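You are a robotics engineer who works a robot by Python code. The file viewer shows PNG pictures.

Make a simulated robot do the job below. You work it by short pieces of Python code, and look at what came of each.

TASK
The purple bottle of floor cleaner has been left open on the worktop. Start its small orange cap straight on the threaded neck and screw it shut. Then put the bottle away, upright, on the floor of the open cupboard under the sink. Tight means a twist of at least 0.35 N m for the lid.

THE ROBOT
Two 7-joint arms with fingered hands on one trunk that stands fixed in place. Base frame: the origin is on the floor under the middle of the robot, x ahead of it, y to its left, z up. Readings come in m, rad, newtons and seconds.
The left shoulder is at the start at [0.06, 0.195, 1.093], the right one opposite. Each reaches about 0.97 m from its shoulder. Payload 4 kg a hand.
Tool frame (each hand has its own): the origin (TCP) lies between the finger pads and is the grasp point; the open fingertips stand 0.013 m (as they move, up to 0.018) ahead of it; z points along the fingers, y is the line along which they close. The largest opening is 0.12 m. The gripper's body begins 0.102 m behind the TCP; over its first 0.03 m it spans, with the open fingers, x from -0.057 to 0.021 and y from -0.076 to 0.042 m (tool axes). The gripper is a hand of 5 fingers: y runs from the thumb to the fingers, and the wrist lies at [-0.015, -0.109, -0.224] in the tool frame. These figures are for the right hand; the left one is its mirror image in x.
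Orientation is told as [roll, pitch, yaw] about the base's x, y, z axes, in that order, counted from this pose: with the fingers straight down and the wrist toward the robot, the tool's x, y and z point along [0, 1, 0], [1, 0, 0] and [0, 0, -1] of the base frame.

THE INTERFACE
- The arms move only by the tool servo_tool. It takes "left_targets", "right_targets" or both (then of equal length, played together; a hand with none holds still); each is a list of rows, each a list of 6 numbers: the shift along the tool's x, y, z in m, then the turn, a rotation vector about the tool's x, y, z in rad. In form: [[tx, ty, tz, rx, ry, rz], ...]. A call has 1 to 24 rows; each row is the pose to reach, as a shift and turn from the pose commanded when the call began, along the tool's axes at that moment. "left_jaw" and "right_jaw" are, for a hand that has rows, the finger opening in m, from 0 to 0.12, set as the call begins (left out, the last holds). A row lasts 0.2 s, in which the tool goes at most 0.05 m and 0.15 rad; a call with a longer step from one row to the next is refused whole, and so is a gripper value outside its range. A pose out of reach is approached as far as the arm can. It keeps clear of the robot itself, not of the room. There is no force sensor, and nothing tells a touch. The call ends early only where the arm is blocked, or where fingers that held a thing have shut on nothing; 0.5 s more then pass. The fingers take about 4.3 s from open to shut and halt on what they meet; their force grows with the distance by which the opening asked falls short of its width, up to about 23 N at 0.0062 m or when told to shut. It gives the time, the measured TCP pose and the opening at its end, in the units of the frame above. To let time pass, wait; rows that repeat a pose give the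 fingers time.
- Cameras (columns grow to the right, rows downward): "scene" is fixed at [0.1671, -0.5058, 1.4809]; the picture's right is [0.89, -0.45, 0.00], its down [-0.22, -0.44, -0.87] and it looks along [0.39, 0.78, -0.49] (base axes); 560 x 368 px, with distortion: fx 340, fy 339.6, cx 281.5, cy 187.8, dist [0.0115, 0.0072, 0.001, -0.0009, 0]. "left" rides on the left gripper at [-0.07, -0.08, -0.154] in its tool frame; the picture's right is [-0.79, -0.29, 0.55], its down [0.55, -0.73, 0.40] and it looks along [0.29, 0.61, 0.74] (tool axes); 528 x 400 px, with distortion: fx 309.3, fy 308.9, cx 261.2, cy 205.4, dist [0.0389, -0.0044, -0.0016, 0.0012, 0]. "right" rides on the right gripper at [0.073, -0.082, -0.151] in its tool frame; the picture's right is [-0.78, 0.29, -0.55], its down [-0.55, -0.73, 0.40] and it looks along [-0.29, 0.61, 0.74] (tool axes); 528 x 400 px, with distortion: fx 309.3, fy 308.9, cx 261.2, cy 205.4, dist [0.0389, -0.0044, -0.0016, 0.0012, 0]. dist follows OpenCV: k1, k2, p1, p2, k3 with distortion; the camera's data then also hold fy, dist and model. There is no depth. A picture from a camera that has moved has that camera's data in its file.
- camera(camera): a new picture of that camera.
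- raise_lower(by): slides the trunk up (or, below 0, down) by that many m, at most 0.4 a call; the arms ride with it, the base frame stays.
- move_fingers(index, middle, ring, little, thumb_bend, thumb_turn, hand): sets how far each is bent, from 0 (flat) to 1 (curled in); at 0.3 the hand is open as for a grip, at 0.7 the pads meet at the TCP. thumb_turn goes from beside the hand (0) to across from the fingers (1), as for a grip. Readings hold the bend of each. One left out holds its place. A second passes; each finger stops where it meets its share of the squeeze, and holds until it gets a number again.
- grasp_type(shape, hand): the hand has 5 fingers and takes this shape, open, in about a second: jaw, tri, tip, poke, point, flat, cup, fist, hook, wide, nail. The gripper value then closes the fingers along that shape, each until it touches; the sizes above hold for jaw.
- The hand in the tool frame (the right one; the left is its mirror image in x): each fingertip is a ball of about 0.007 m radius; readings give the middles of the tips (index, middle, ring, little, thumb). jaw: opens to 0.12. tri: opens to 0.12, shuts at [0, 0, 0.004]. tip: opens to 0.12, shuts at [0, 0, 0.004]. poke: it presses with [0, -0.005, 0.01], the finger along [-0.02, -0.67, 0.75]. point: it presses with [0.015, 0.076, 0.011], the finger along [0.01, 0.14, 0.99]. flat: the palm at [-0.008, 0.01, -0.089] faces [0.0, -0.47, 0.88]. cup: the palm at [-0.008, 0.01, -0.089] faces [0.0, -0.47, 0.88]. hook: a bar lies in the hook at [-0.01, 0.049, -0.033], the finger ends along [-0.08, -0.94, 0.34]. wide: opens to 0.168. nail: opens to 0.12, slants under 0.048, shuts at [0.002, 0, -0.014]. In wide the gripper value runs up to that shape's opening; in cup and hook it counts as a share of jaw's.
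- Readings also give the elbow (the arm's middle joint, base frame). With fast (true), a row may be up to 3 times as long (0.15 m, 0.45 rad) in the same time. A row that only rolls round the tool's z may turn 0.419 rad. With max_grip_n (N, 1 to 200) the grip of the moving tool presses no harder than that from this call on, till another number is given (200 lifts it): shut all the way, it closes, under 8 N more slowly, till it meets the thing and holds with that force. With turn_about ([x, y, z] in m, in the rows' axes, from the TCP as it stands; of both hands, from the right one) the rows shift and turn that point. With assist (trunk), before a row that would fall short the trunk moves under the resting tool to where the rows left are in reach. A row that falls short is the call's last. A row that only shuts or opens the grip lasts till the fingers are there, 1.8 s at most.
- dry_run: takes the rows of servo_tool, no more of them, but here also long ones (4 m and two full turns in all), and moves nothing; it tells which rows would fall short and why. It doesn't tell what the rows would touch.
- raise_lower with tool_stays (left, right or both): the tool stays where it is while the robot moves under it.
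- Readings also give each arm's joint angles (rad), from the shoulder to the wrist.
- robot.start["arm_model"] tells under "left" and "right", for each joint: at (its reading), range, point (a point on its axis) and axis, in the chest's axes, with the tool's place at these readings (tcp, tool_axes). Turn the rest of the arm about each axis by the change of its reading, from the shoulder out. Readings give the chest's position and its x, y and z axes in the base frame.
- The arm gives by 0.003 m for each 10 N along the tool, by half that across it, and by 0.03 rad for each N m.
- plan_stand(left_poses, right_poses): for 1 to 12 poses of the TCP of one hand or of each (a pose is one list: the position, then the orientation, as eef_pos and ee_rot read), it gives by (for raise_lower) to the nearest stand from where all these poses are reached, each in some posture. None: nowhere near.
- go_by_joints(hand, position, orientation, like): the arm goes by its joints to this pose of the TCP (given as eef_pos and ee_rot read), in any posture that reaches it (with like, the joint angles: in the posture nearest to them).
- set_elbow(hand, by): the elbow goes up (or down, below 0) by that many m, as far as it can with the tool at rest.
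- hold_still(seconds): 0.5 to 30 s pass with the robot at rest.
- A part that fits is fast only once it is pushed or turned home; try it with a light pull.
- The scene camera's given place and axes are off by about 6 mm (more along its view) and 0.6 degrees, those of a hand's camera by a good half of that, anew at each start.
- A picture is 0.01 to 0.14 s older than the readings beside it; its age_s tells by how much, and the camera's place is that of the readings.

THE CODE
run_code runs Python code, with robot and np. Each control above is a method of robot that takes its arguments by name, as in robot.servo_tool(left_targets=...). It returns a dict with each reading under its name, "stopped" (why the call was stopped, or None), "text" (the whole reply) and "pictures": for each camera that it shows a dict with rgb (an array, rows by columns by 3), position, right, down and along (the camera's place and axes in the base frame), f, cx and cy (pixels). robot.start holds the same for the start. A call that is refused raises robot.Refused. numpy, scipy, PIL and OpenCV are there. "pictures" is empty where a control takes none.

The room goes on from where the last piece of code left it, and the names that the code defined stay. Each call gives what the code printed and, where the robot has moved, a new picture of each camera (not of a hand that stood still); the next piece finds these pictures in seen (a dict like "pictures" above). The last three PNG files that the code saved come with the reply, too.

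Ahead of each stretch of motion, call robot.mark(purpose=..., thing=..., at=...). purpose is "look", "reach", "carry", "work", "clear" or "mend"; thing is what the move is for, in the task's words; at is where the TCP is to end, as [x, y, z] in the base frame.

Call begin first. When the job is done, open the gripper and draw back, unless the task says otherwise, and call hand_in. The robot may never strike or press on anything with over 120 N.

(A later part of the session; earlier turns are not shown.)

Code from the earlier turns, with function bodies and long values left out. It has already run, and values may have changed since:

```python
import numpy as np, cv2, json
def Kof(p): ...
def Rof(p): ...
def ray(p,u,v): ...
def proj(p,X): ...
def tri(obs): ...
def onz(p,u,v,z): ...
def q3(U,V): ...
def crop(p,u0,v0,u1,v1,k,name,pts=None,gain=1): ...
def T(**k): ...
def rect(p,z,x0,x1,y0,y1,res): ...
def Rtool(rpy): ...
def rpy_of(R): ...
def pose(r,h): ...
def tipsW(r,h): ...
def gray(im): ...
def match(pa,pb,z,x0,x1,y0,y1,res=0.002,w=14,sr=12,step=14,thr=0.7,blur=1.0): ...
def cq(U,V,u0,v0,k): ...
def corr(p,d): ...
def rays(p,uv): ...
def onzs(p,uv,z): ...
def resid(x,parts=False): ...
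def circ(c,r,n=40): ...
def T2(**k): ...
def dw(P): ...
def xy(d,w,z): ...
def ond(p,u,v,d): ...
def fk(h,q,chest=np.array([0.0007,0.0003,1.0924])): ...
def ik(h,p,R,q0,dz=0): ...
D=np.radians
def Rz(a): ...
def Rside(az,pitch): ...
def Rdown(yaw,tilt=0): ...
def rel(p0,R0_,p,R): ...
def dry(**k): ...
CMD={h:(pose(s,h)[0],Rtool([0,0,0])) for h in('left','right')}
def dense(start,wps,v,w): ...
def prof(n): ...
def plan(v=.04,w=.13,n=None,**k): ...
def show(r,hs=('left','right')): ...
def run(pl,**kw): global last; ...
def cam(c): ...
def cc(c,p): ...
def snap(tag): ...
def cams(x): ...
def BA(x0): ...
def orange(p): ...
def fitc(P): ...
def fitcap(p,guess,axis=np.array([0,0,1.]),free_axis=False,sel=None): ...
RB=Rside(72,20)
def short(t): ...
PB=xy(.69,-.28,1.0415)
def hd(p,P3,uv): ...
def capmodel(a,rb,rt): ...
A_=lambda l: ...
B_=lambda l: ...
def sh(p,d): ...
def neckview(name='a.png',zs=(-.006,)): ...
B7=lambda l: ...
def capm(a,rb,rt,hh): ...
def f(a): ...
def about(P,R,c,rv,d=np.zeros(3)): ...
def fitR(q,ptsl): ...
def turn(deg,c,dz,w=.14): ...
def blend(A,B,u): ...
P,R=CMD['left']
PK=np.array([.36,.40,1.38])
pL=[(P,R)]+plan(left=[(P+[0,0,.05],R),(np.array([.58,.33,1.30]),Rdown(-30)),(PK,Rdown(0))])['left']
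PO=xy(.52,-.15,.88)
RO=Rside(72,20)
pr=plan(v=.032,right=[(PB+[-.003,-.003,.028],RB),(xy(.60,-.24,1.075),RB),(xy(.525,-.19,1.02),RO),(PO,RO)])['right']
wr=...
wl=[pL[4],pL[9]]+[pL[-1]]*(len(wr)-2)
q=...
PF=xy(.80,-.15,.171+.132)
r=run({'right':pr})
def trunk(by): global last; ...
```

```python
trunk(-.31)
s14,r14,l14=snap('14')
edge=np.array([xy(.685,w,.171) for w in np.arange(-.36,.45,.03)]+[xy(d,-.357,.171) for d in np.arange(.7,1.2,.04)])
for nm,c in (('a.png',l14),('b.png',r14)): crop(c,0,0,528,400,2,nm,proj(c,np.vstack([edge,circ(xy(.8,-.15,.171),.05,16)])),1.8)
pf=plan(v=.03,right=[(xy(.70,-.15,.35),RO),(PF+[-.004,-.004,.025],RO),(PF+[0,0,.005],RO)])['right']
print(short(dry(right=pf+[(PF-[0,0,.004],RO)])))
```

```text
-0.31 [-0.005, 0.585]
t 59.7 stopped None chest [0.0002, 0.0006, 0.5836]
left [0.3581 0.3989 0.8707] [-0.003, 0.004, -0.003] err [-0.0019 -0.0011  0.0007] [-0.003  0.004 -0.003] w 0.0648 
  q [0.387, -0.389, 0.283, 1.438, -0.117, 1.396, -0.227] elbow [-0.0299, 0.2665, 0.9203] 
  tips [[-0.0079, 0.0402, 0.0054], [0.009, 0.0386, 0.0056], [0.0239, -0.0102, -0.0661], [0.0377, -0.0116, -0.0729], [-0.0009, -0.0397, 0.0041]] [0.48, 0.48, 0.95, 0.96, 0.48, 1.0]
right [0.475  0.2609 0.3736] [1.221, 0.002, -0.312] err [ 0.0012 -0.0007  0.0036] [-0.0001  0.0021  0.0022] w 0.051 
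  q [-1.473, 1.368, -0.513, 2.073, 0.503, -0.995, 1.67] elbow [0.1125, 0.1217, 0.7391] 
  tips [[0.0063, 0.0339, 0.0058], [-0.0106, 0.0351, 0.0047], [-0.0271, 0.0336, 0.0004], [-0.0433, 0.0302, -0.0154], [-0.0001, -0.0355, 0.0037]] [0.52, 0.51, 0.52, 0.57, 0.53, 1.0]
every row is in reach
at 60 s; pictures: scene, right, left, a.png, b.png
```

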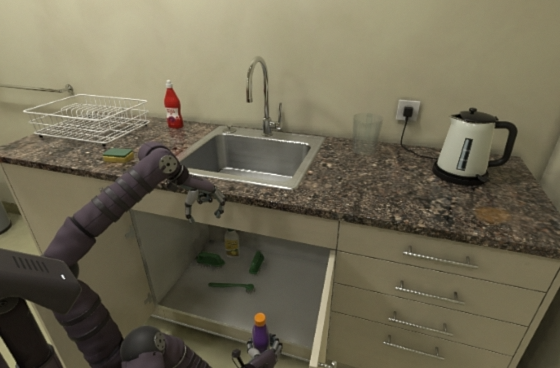

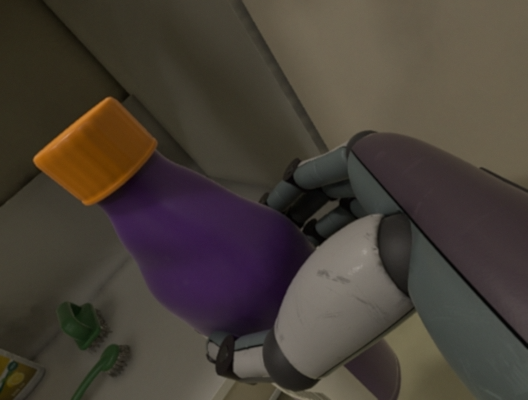

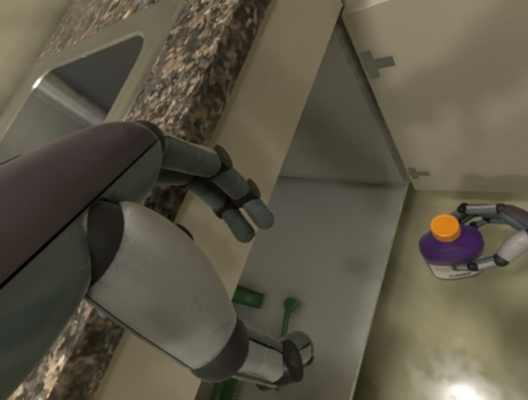

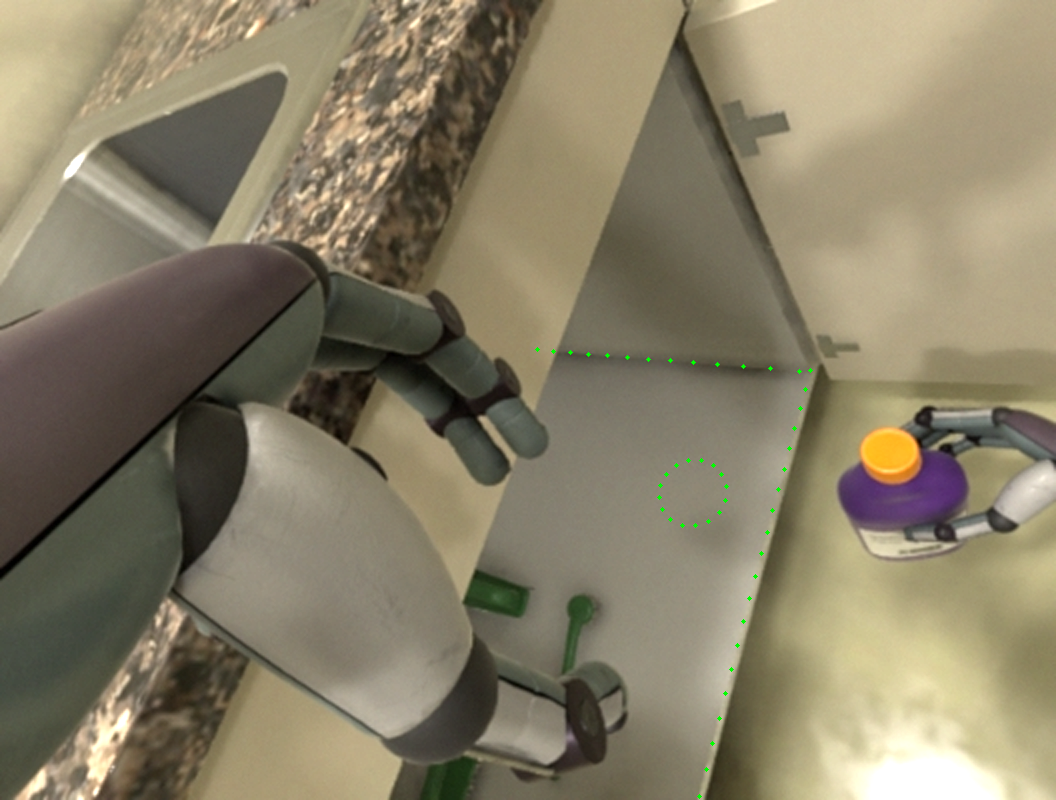

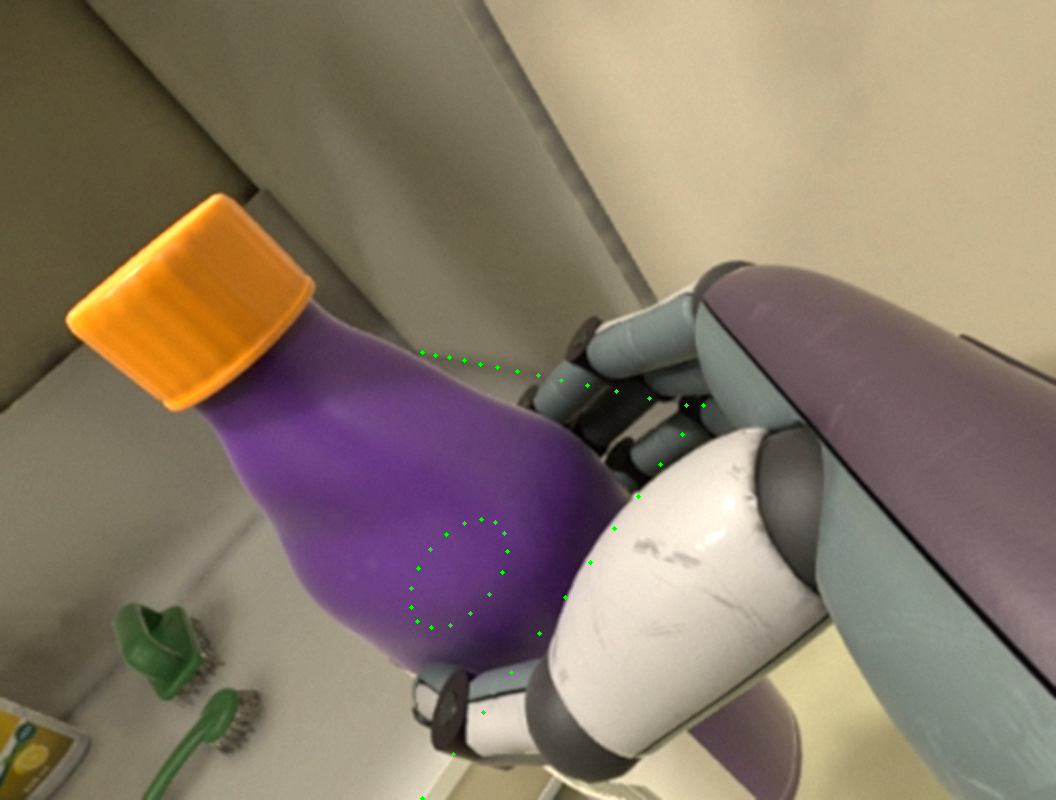

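```python
pf=plan(v=.03,right=[(xy(.70,-.15,.352),RO),(PF+[-.006,-.006,.03],RO),(PF+[0,0,.008],RO)])['right']+[(PF+[0,0,.003],RO),(PF+[0,0,-.0005],RO)]
r=run({'right':pf})
s15,r15,l15=snap('15')
crop(l15,270,170,450,300,6,'a.png',None,1.8)
crop(s15,220,240,330,350,8,'b.png',None,1.8)
crop(r15,0,0,528,400,2,'c.png',None,1.8)
```

```text
t 63.4 stopped None chest [0.0004, 0.0017, 0.584]
right [0.6726 0.46   0.305 ] [1.221, 0.003, -0.315] err [0.0008 0.0004 0.0025] [ 0.0002  0.0031 -0.0008] w 0.051 
  q [-1.005, 1.909, -0.752, 0.515, 1.34, -0.241, 0.721] elbow [0.253, 0.098, 0.5365] 
  tips [[0.0063, 0.0339, 0.0058], [-0.0106, 0.0351, 0.0047], [-0.0271, 0.0336, 0.0004], [-0.0433, 0.0302, -0.0154], [-0.0001, -0.0355, 0.0037]] [0.52, 0.51, 0.52, 0.57, 0.53, 1.0]
at 63 s; pictures: scene, right, a.png, b.png, c.png
```

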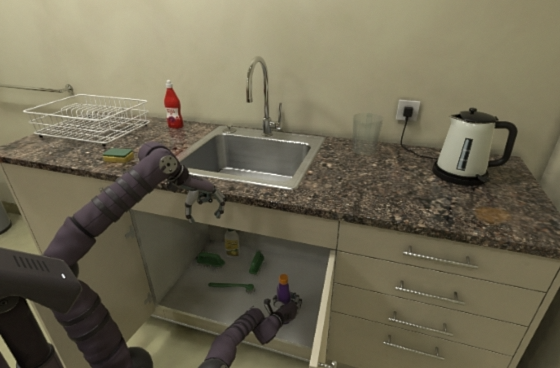

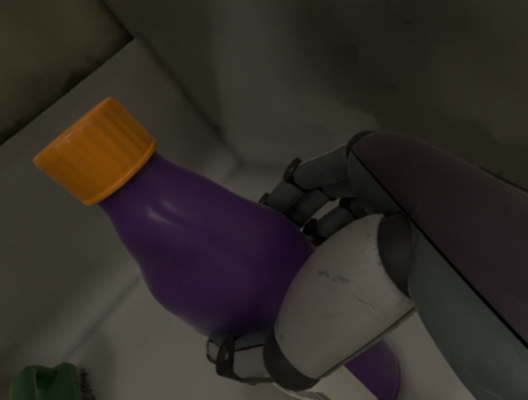

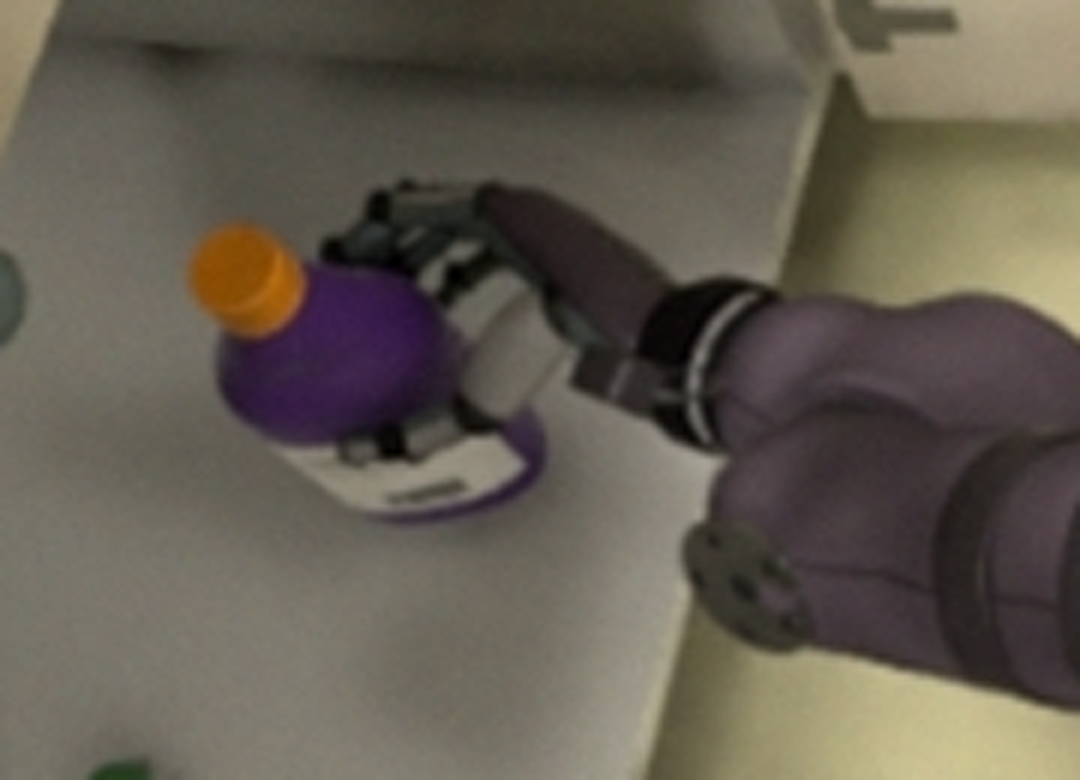

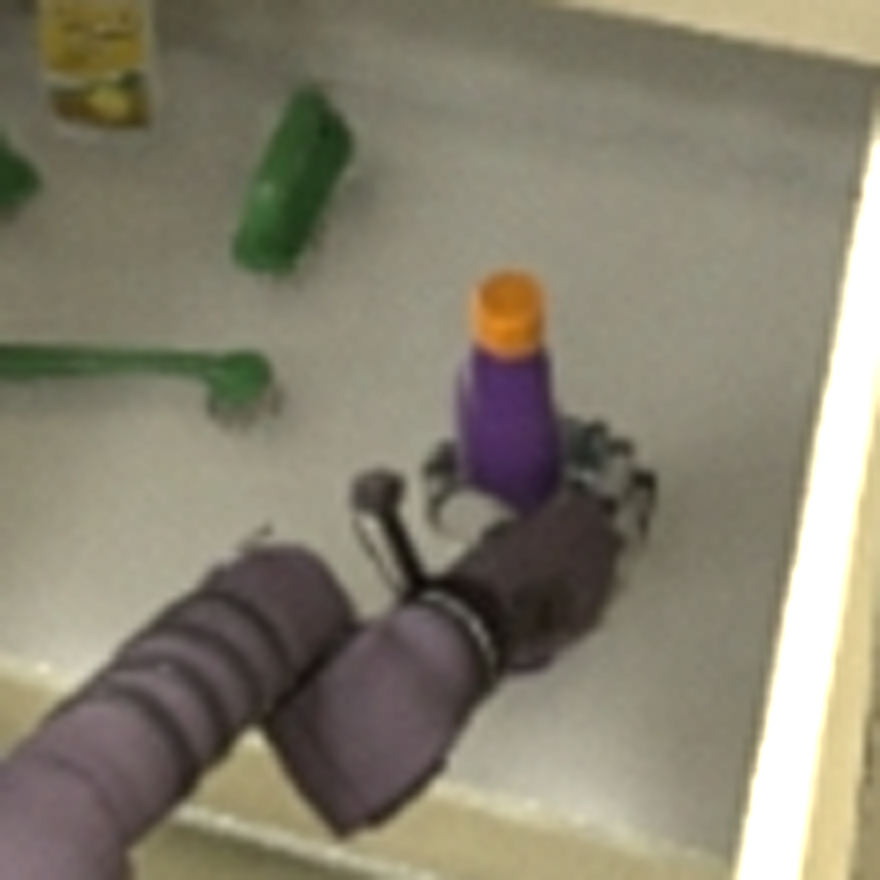

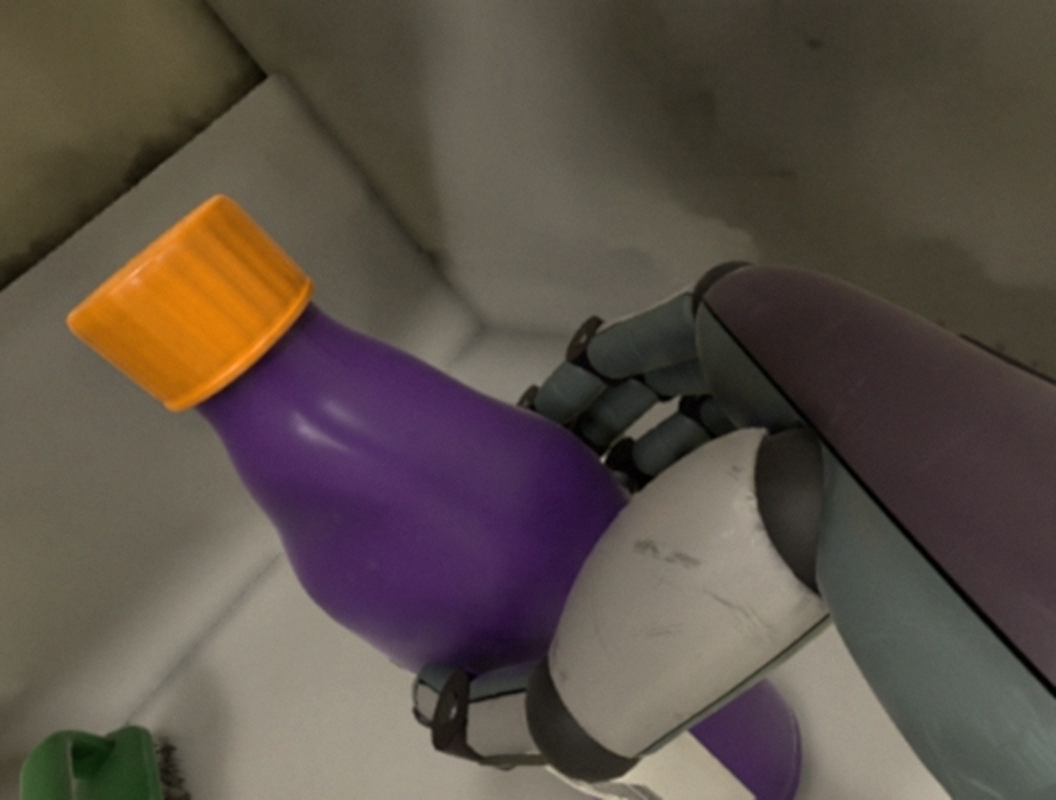

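```python
r=run({'right':[(PF+[0,0,-.0027],RO),(PF+[0,0,-.0048],RO)]})
s16,r16,l16=snap('16')
def flow(a,b,ptsl):
    g=lambda p:cv2.cvtColor(p['rgb'],cv2.COLOR_RGB2GRAY);p0=np.array(ptsl,np.float32).reshape(-1,1,2)
    return (cv2.calcOpticalFlowPyrLK(g(a),g(b),p0,None,winSize=(21,21),maxLevel=2)[0]-p0)[:,0]
print('right cam: cap,cap,base,bg,bg',flow(r15,r16,[(110,100),(36,161),(380,370),(134,38),(70,368)]))
print('left cam: cap, wrist',flow(l15,l16,[(311,216),(385,225)]),'free cap move',np.diff(proj(l15,[PF+[0,0,.11],PF+[0,0,.11-.0043]]),axis=0))
print('scene cap',flow(s15,s16,[(283,279)]),np.diff(proj(s15,[PF+[0,0,.11],PF+[0,0,.11-.0043]]),axis=0))
```

```text
t 64.3 stopped None chest [0.0002, 0.0016, 0.5841]
right [0.6736 0.459  0.3026] [1.224, 0.0, -0.313] err [ 0.0018 -0.0006  0.0044] [ 0.0022 -0.0007  0.0012] w 0.051 
  q [-0.995, 1.918, -0.747, 0.497, 1.344, -0.243, 0.707] elbow [0.2557, 0.095, 0.536] 
  tips [[0.0072, 0.0344, 0.0045], [-0.0106, 0.0351, 0.0047], [-0.027, 0.0346, 0.0002], [-0.0442, 0.0292, -0.0155], [0.0008, -0.0356, 0.0043]] [0.52, 0.52, 0.53, 0.56, 0.53, 1.0]
right cam: cap,cap,base,bg,bg [[-1.7633 -0.8213]
 [-0.6847 -2.0264]
 [ 3.9283 -3.72  ]
 [-0.6995 -0.3572]
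 [-1.4468 -0.1165]]
left cam: cap, wrist [[0.0106 0.0441]
 [0.4125 0.0411]] free cap move [[0.7878 0.6672]]
scene cap [[0.2    0.0192]] [[-0.0002  0.7349]]
at 64 s; pictures: scene
```

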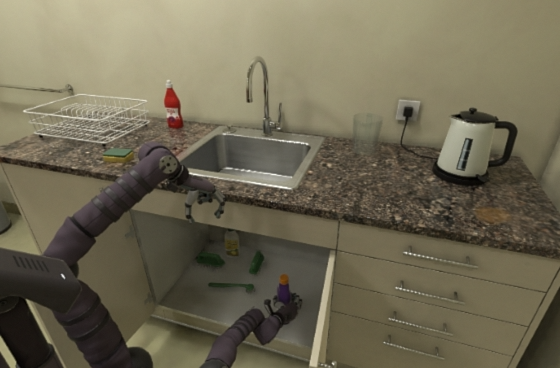

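```python
P,R=CMD['right'];ax=np.array([np.cos(D(72)),np.sin(D(72)),0])
PE=xy(.54,-.2,.42)
rows=[(P+[0,0,.002],R)]+plan(v=.035,right=[(P-.06*ax+[0,0,.012],R),(P-.12*ax+[0,0,.035],R),(PE,R)])['right']
t=dry(right=rows);print(short(t))
if t.startswith('every'):
    robot.mark(purpose='clear',thing='purple bottle of floor cleaner',at=PE.tolist())
    r=run({'right':rows},right_jaw=0.11)
    s17,r17,l17=snap('17')
    crop(l17,270,170,450,300,6,'a.png',None,1.8)
    crop(s17,150,210,340,368,6,'b.png',None,1.8)
```

```text
every row is in reach
t 67.8 stopped None chest [-0.0001, 0.0001, 0.5819]
right [0.5239 0.238  0.4235] [1.222, 0.002, -0.313] err [ 0.0006 -0.0024  0.0035] [0.0009 0.0018 0.0012] w 0.1083 
  q [-1.415, 1.265, -0.63, 2.094, 0.319, -0.939, 1.724] elbow [0.1345, 0.0933, 0.7691] 
  tips [[0.006, 0.0622, 0.0049], [-0.0109, 0.0624, 0.0049], [-0.0278, 0.0623, -0.0003], [-0.0429, 0.065, -0.016], [0.0001, -0.0628, 0.0034]] [0.33, 0.33, 0.33, 0.34, 0.34, 0.98]
at 68 s; pictures: scene, right, a.png, b.png
```

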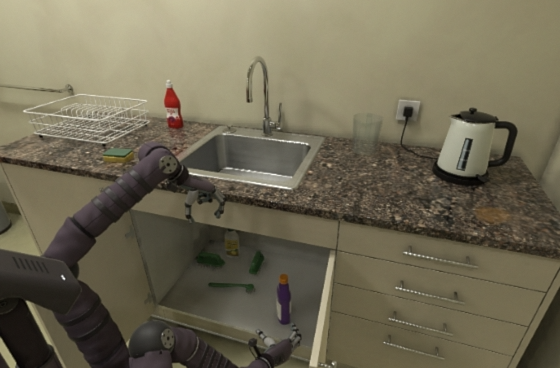

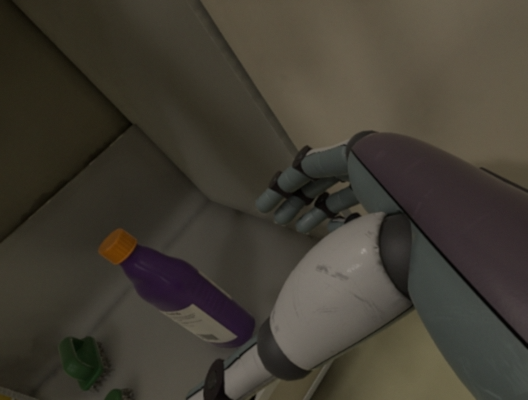

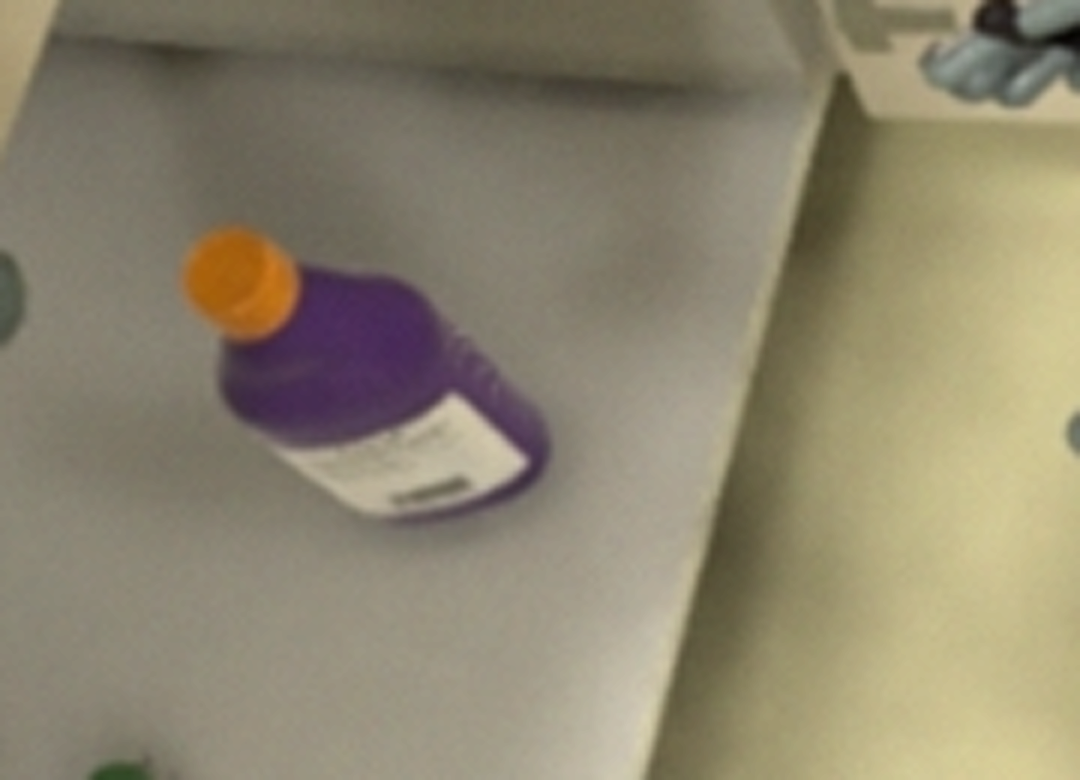

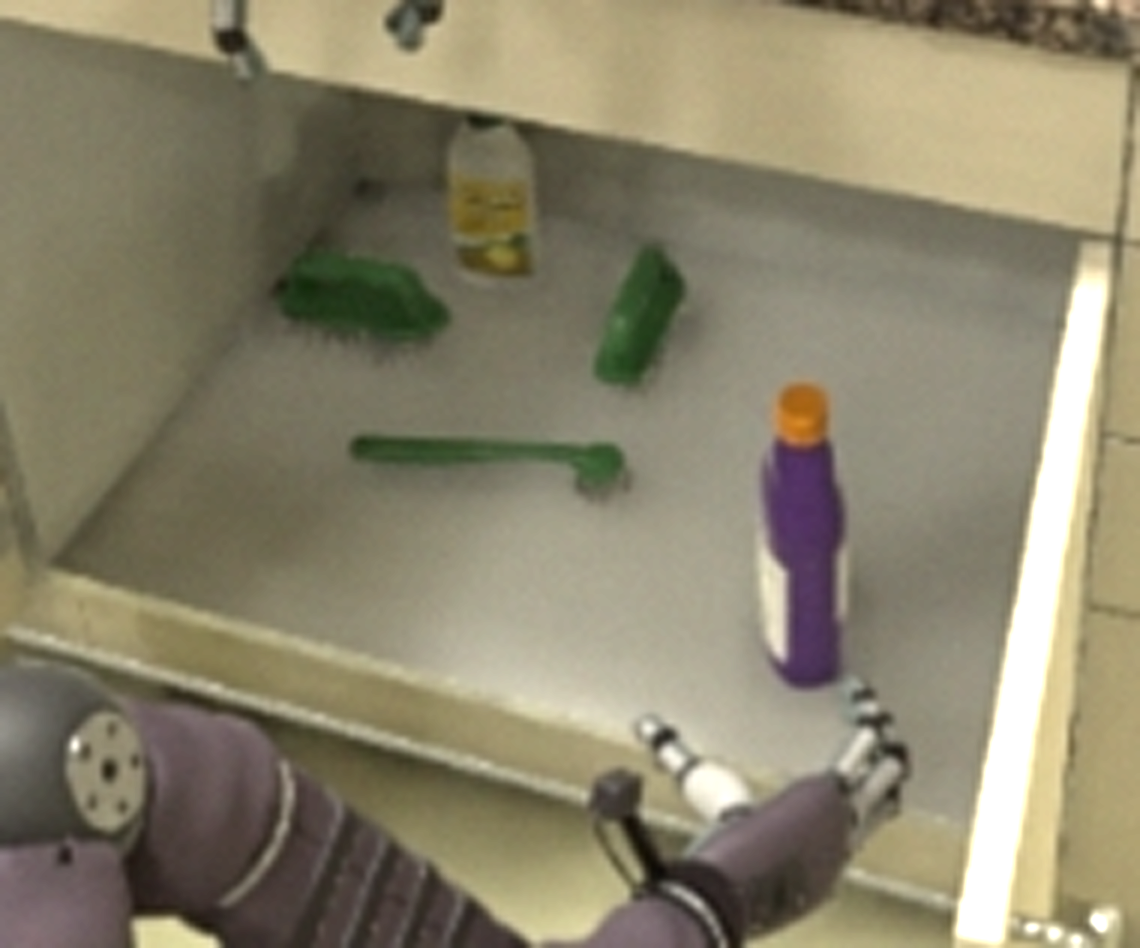

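Request:
hand_in()

```text
Handed in.
```

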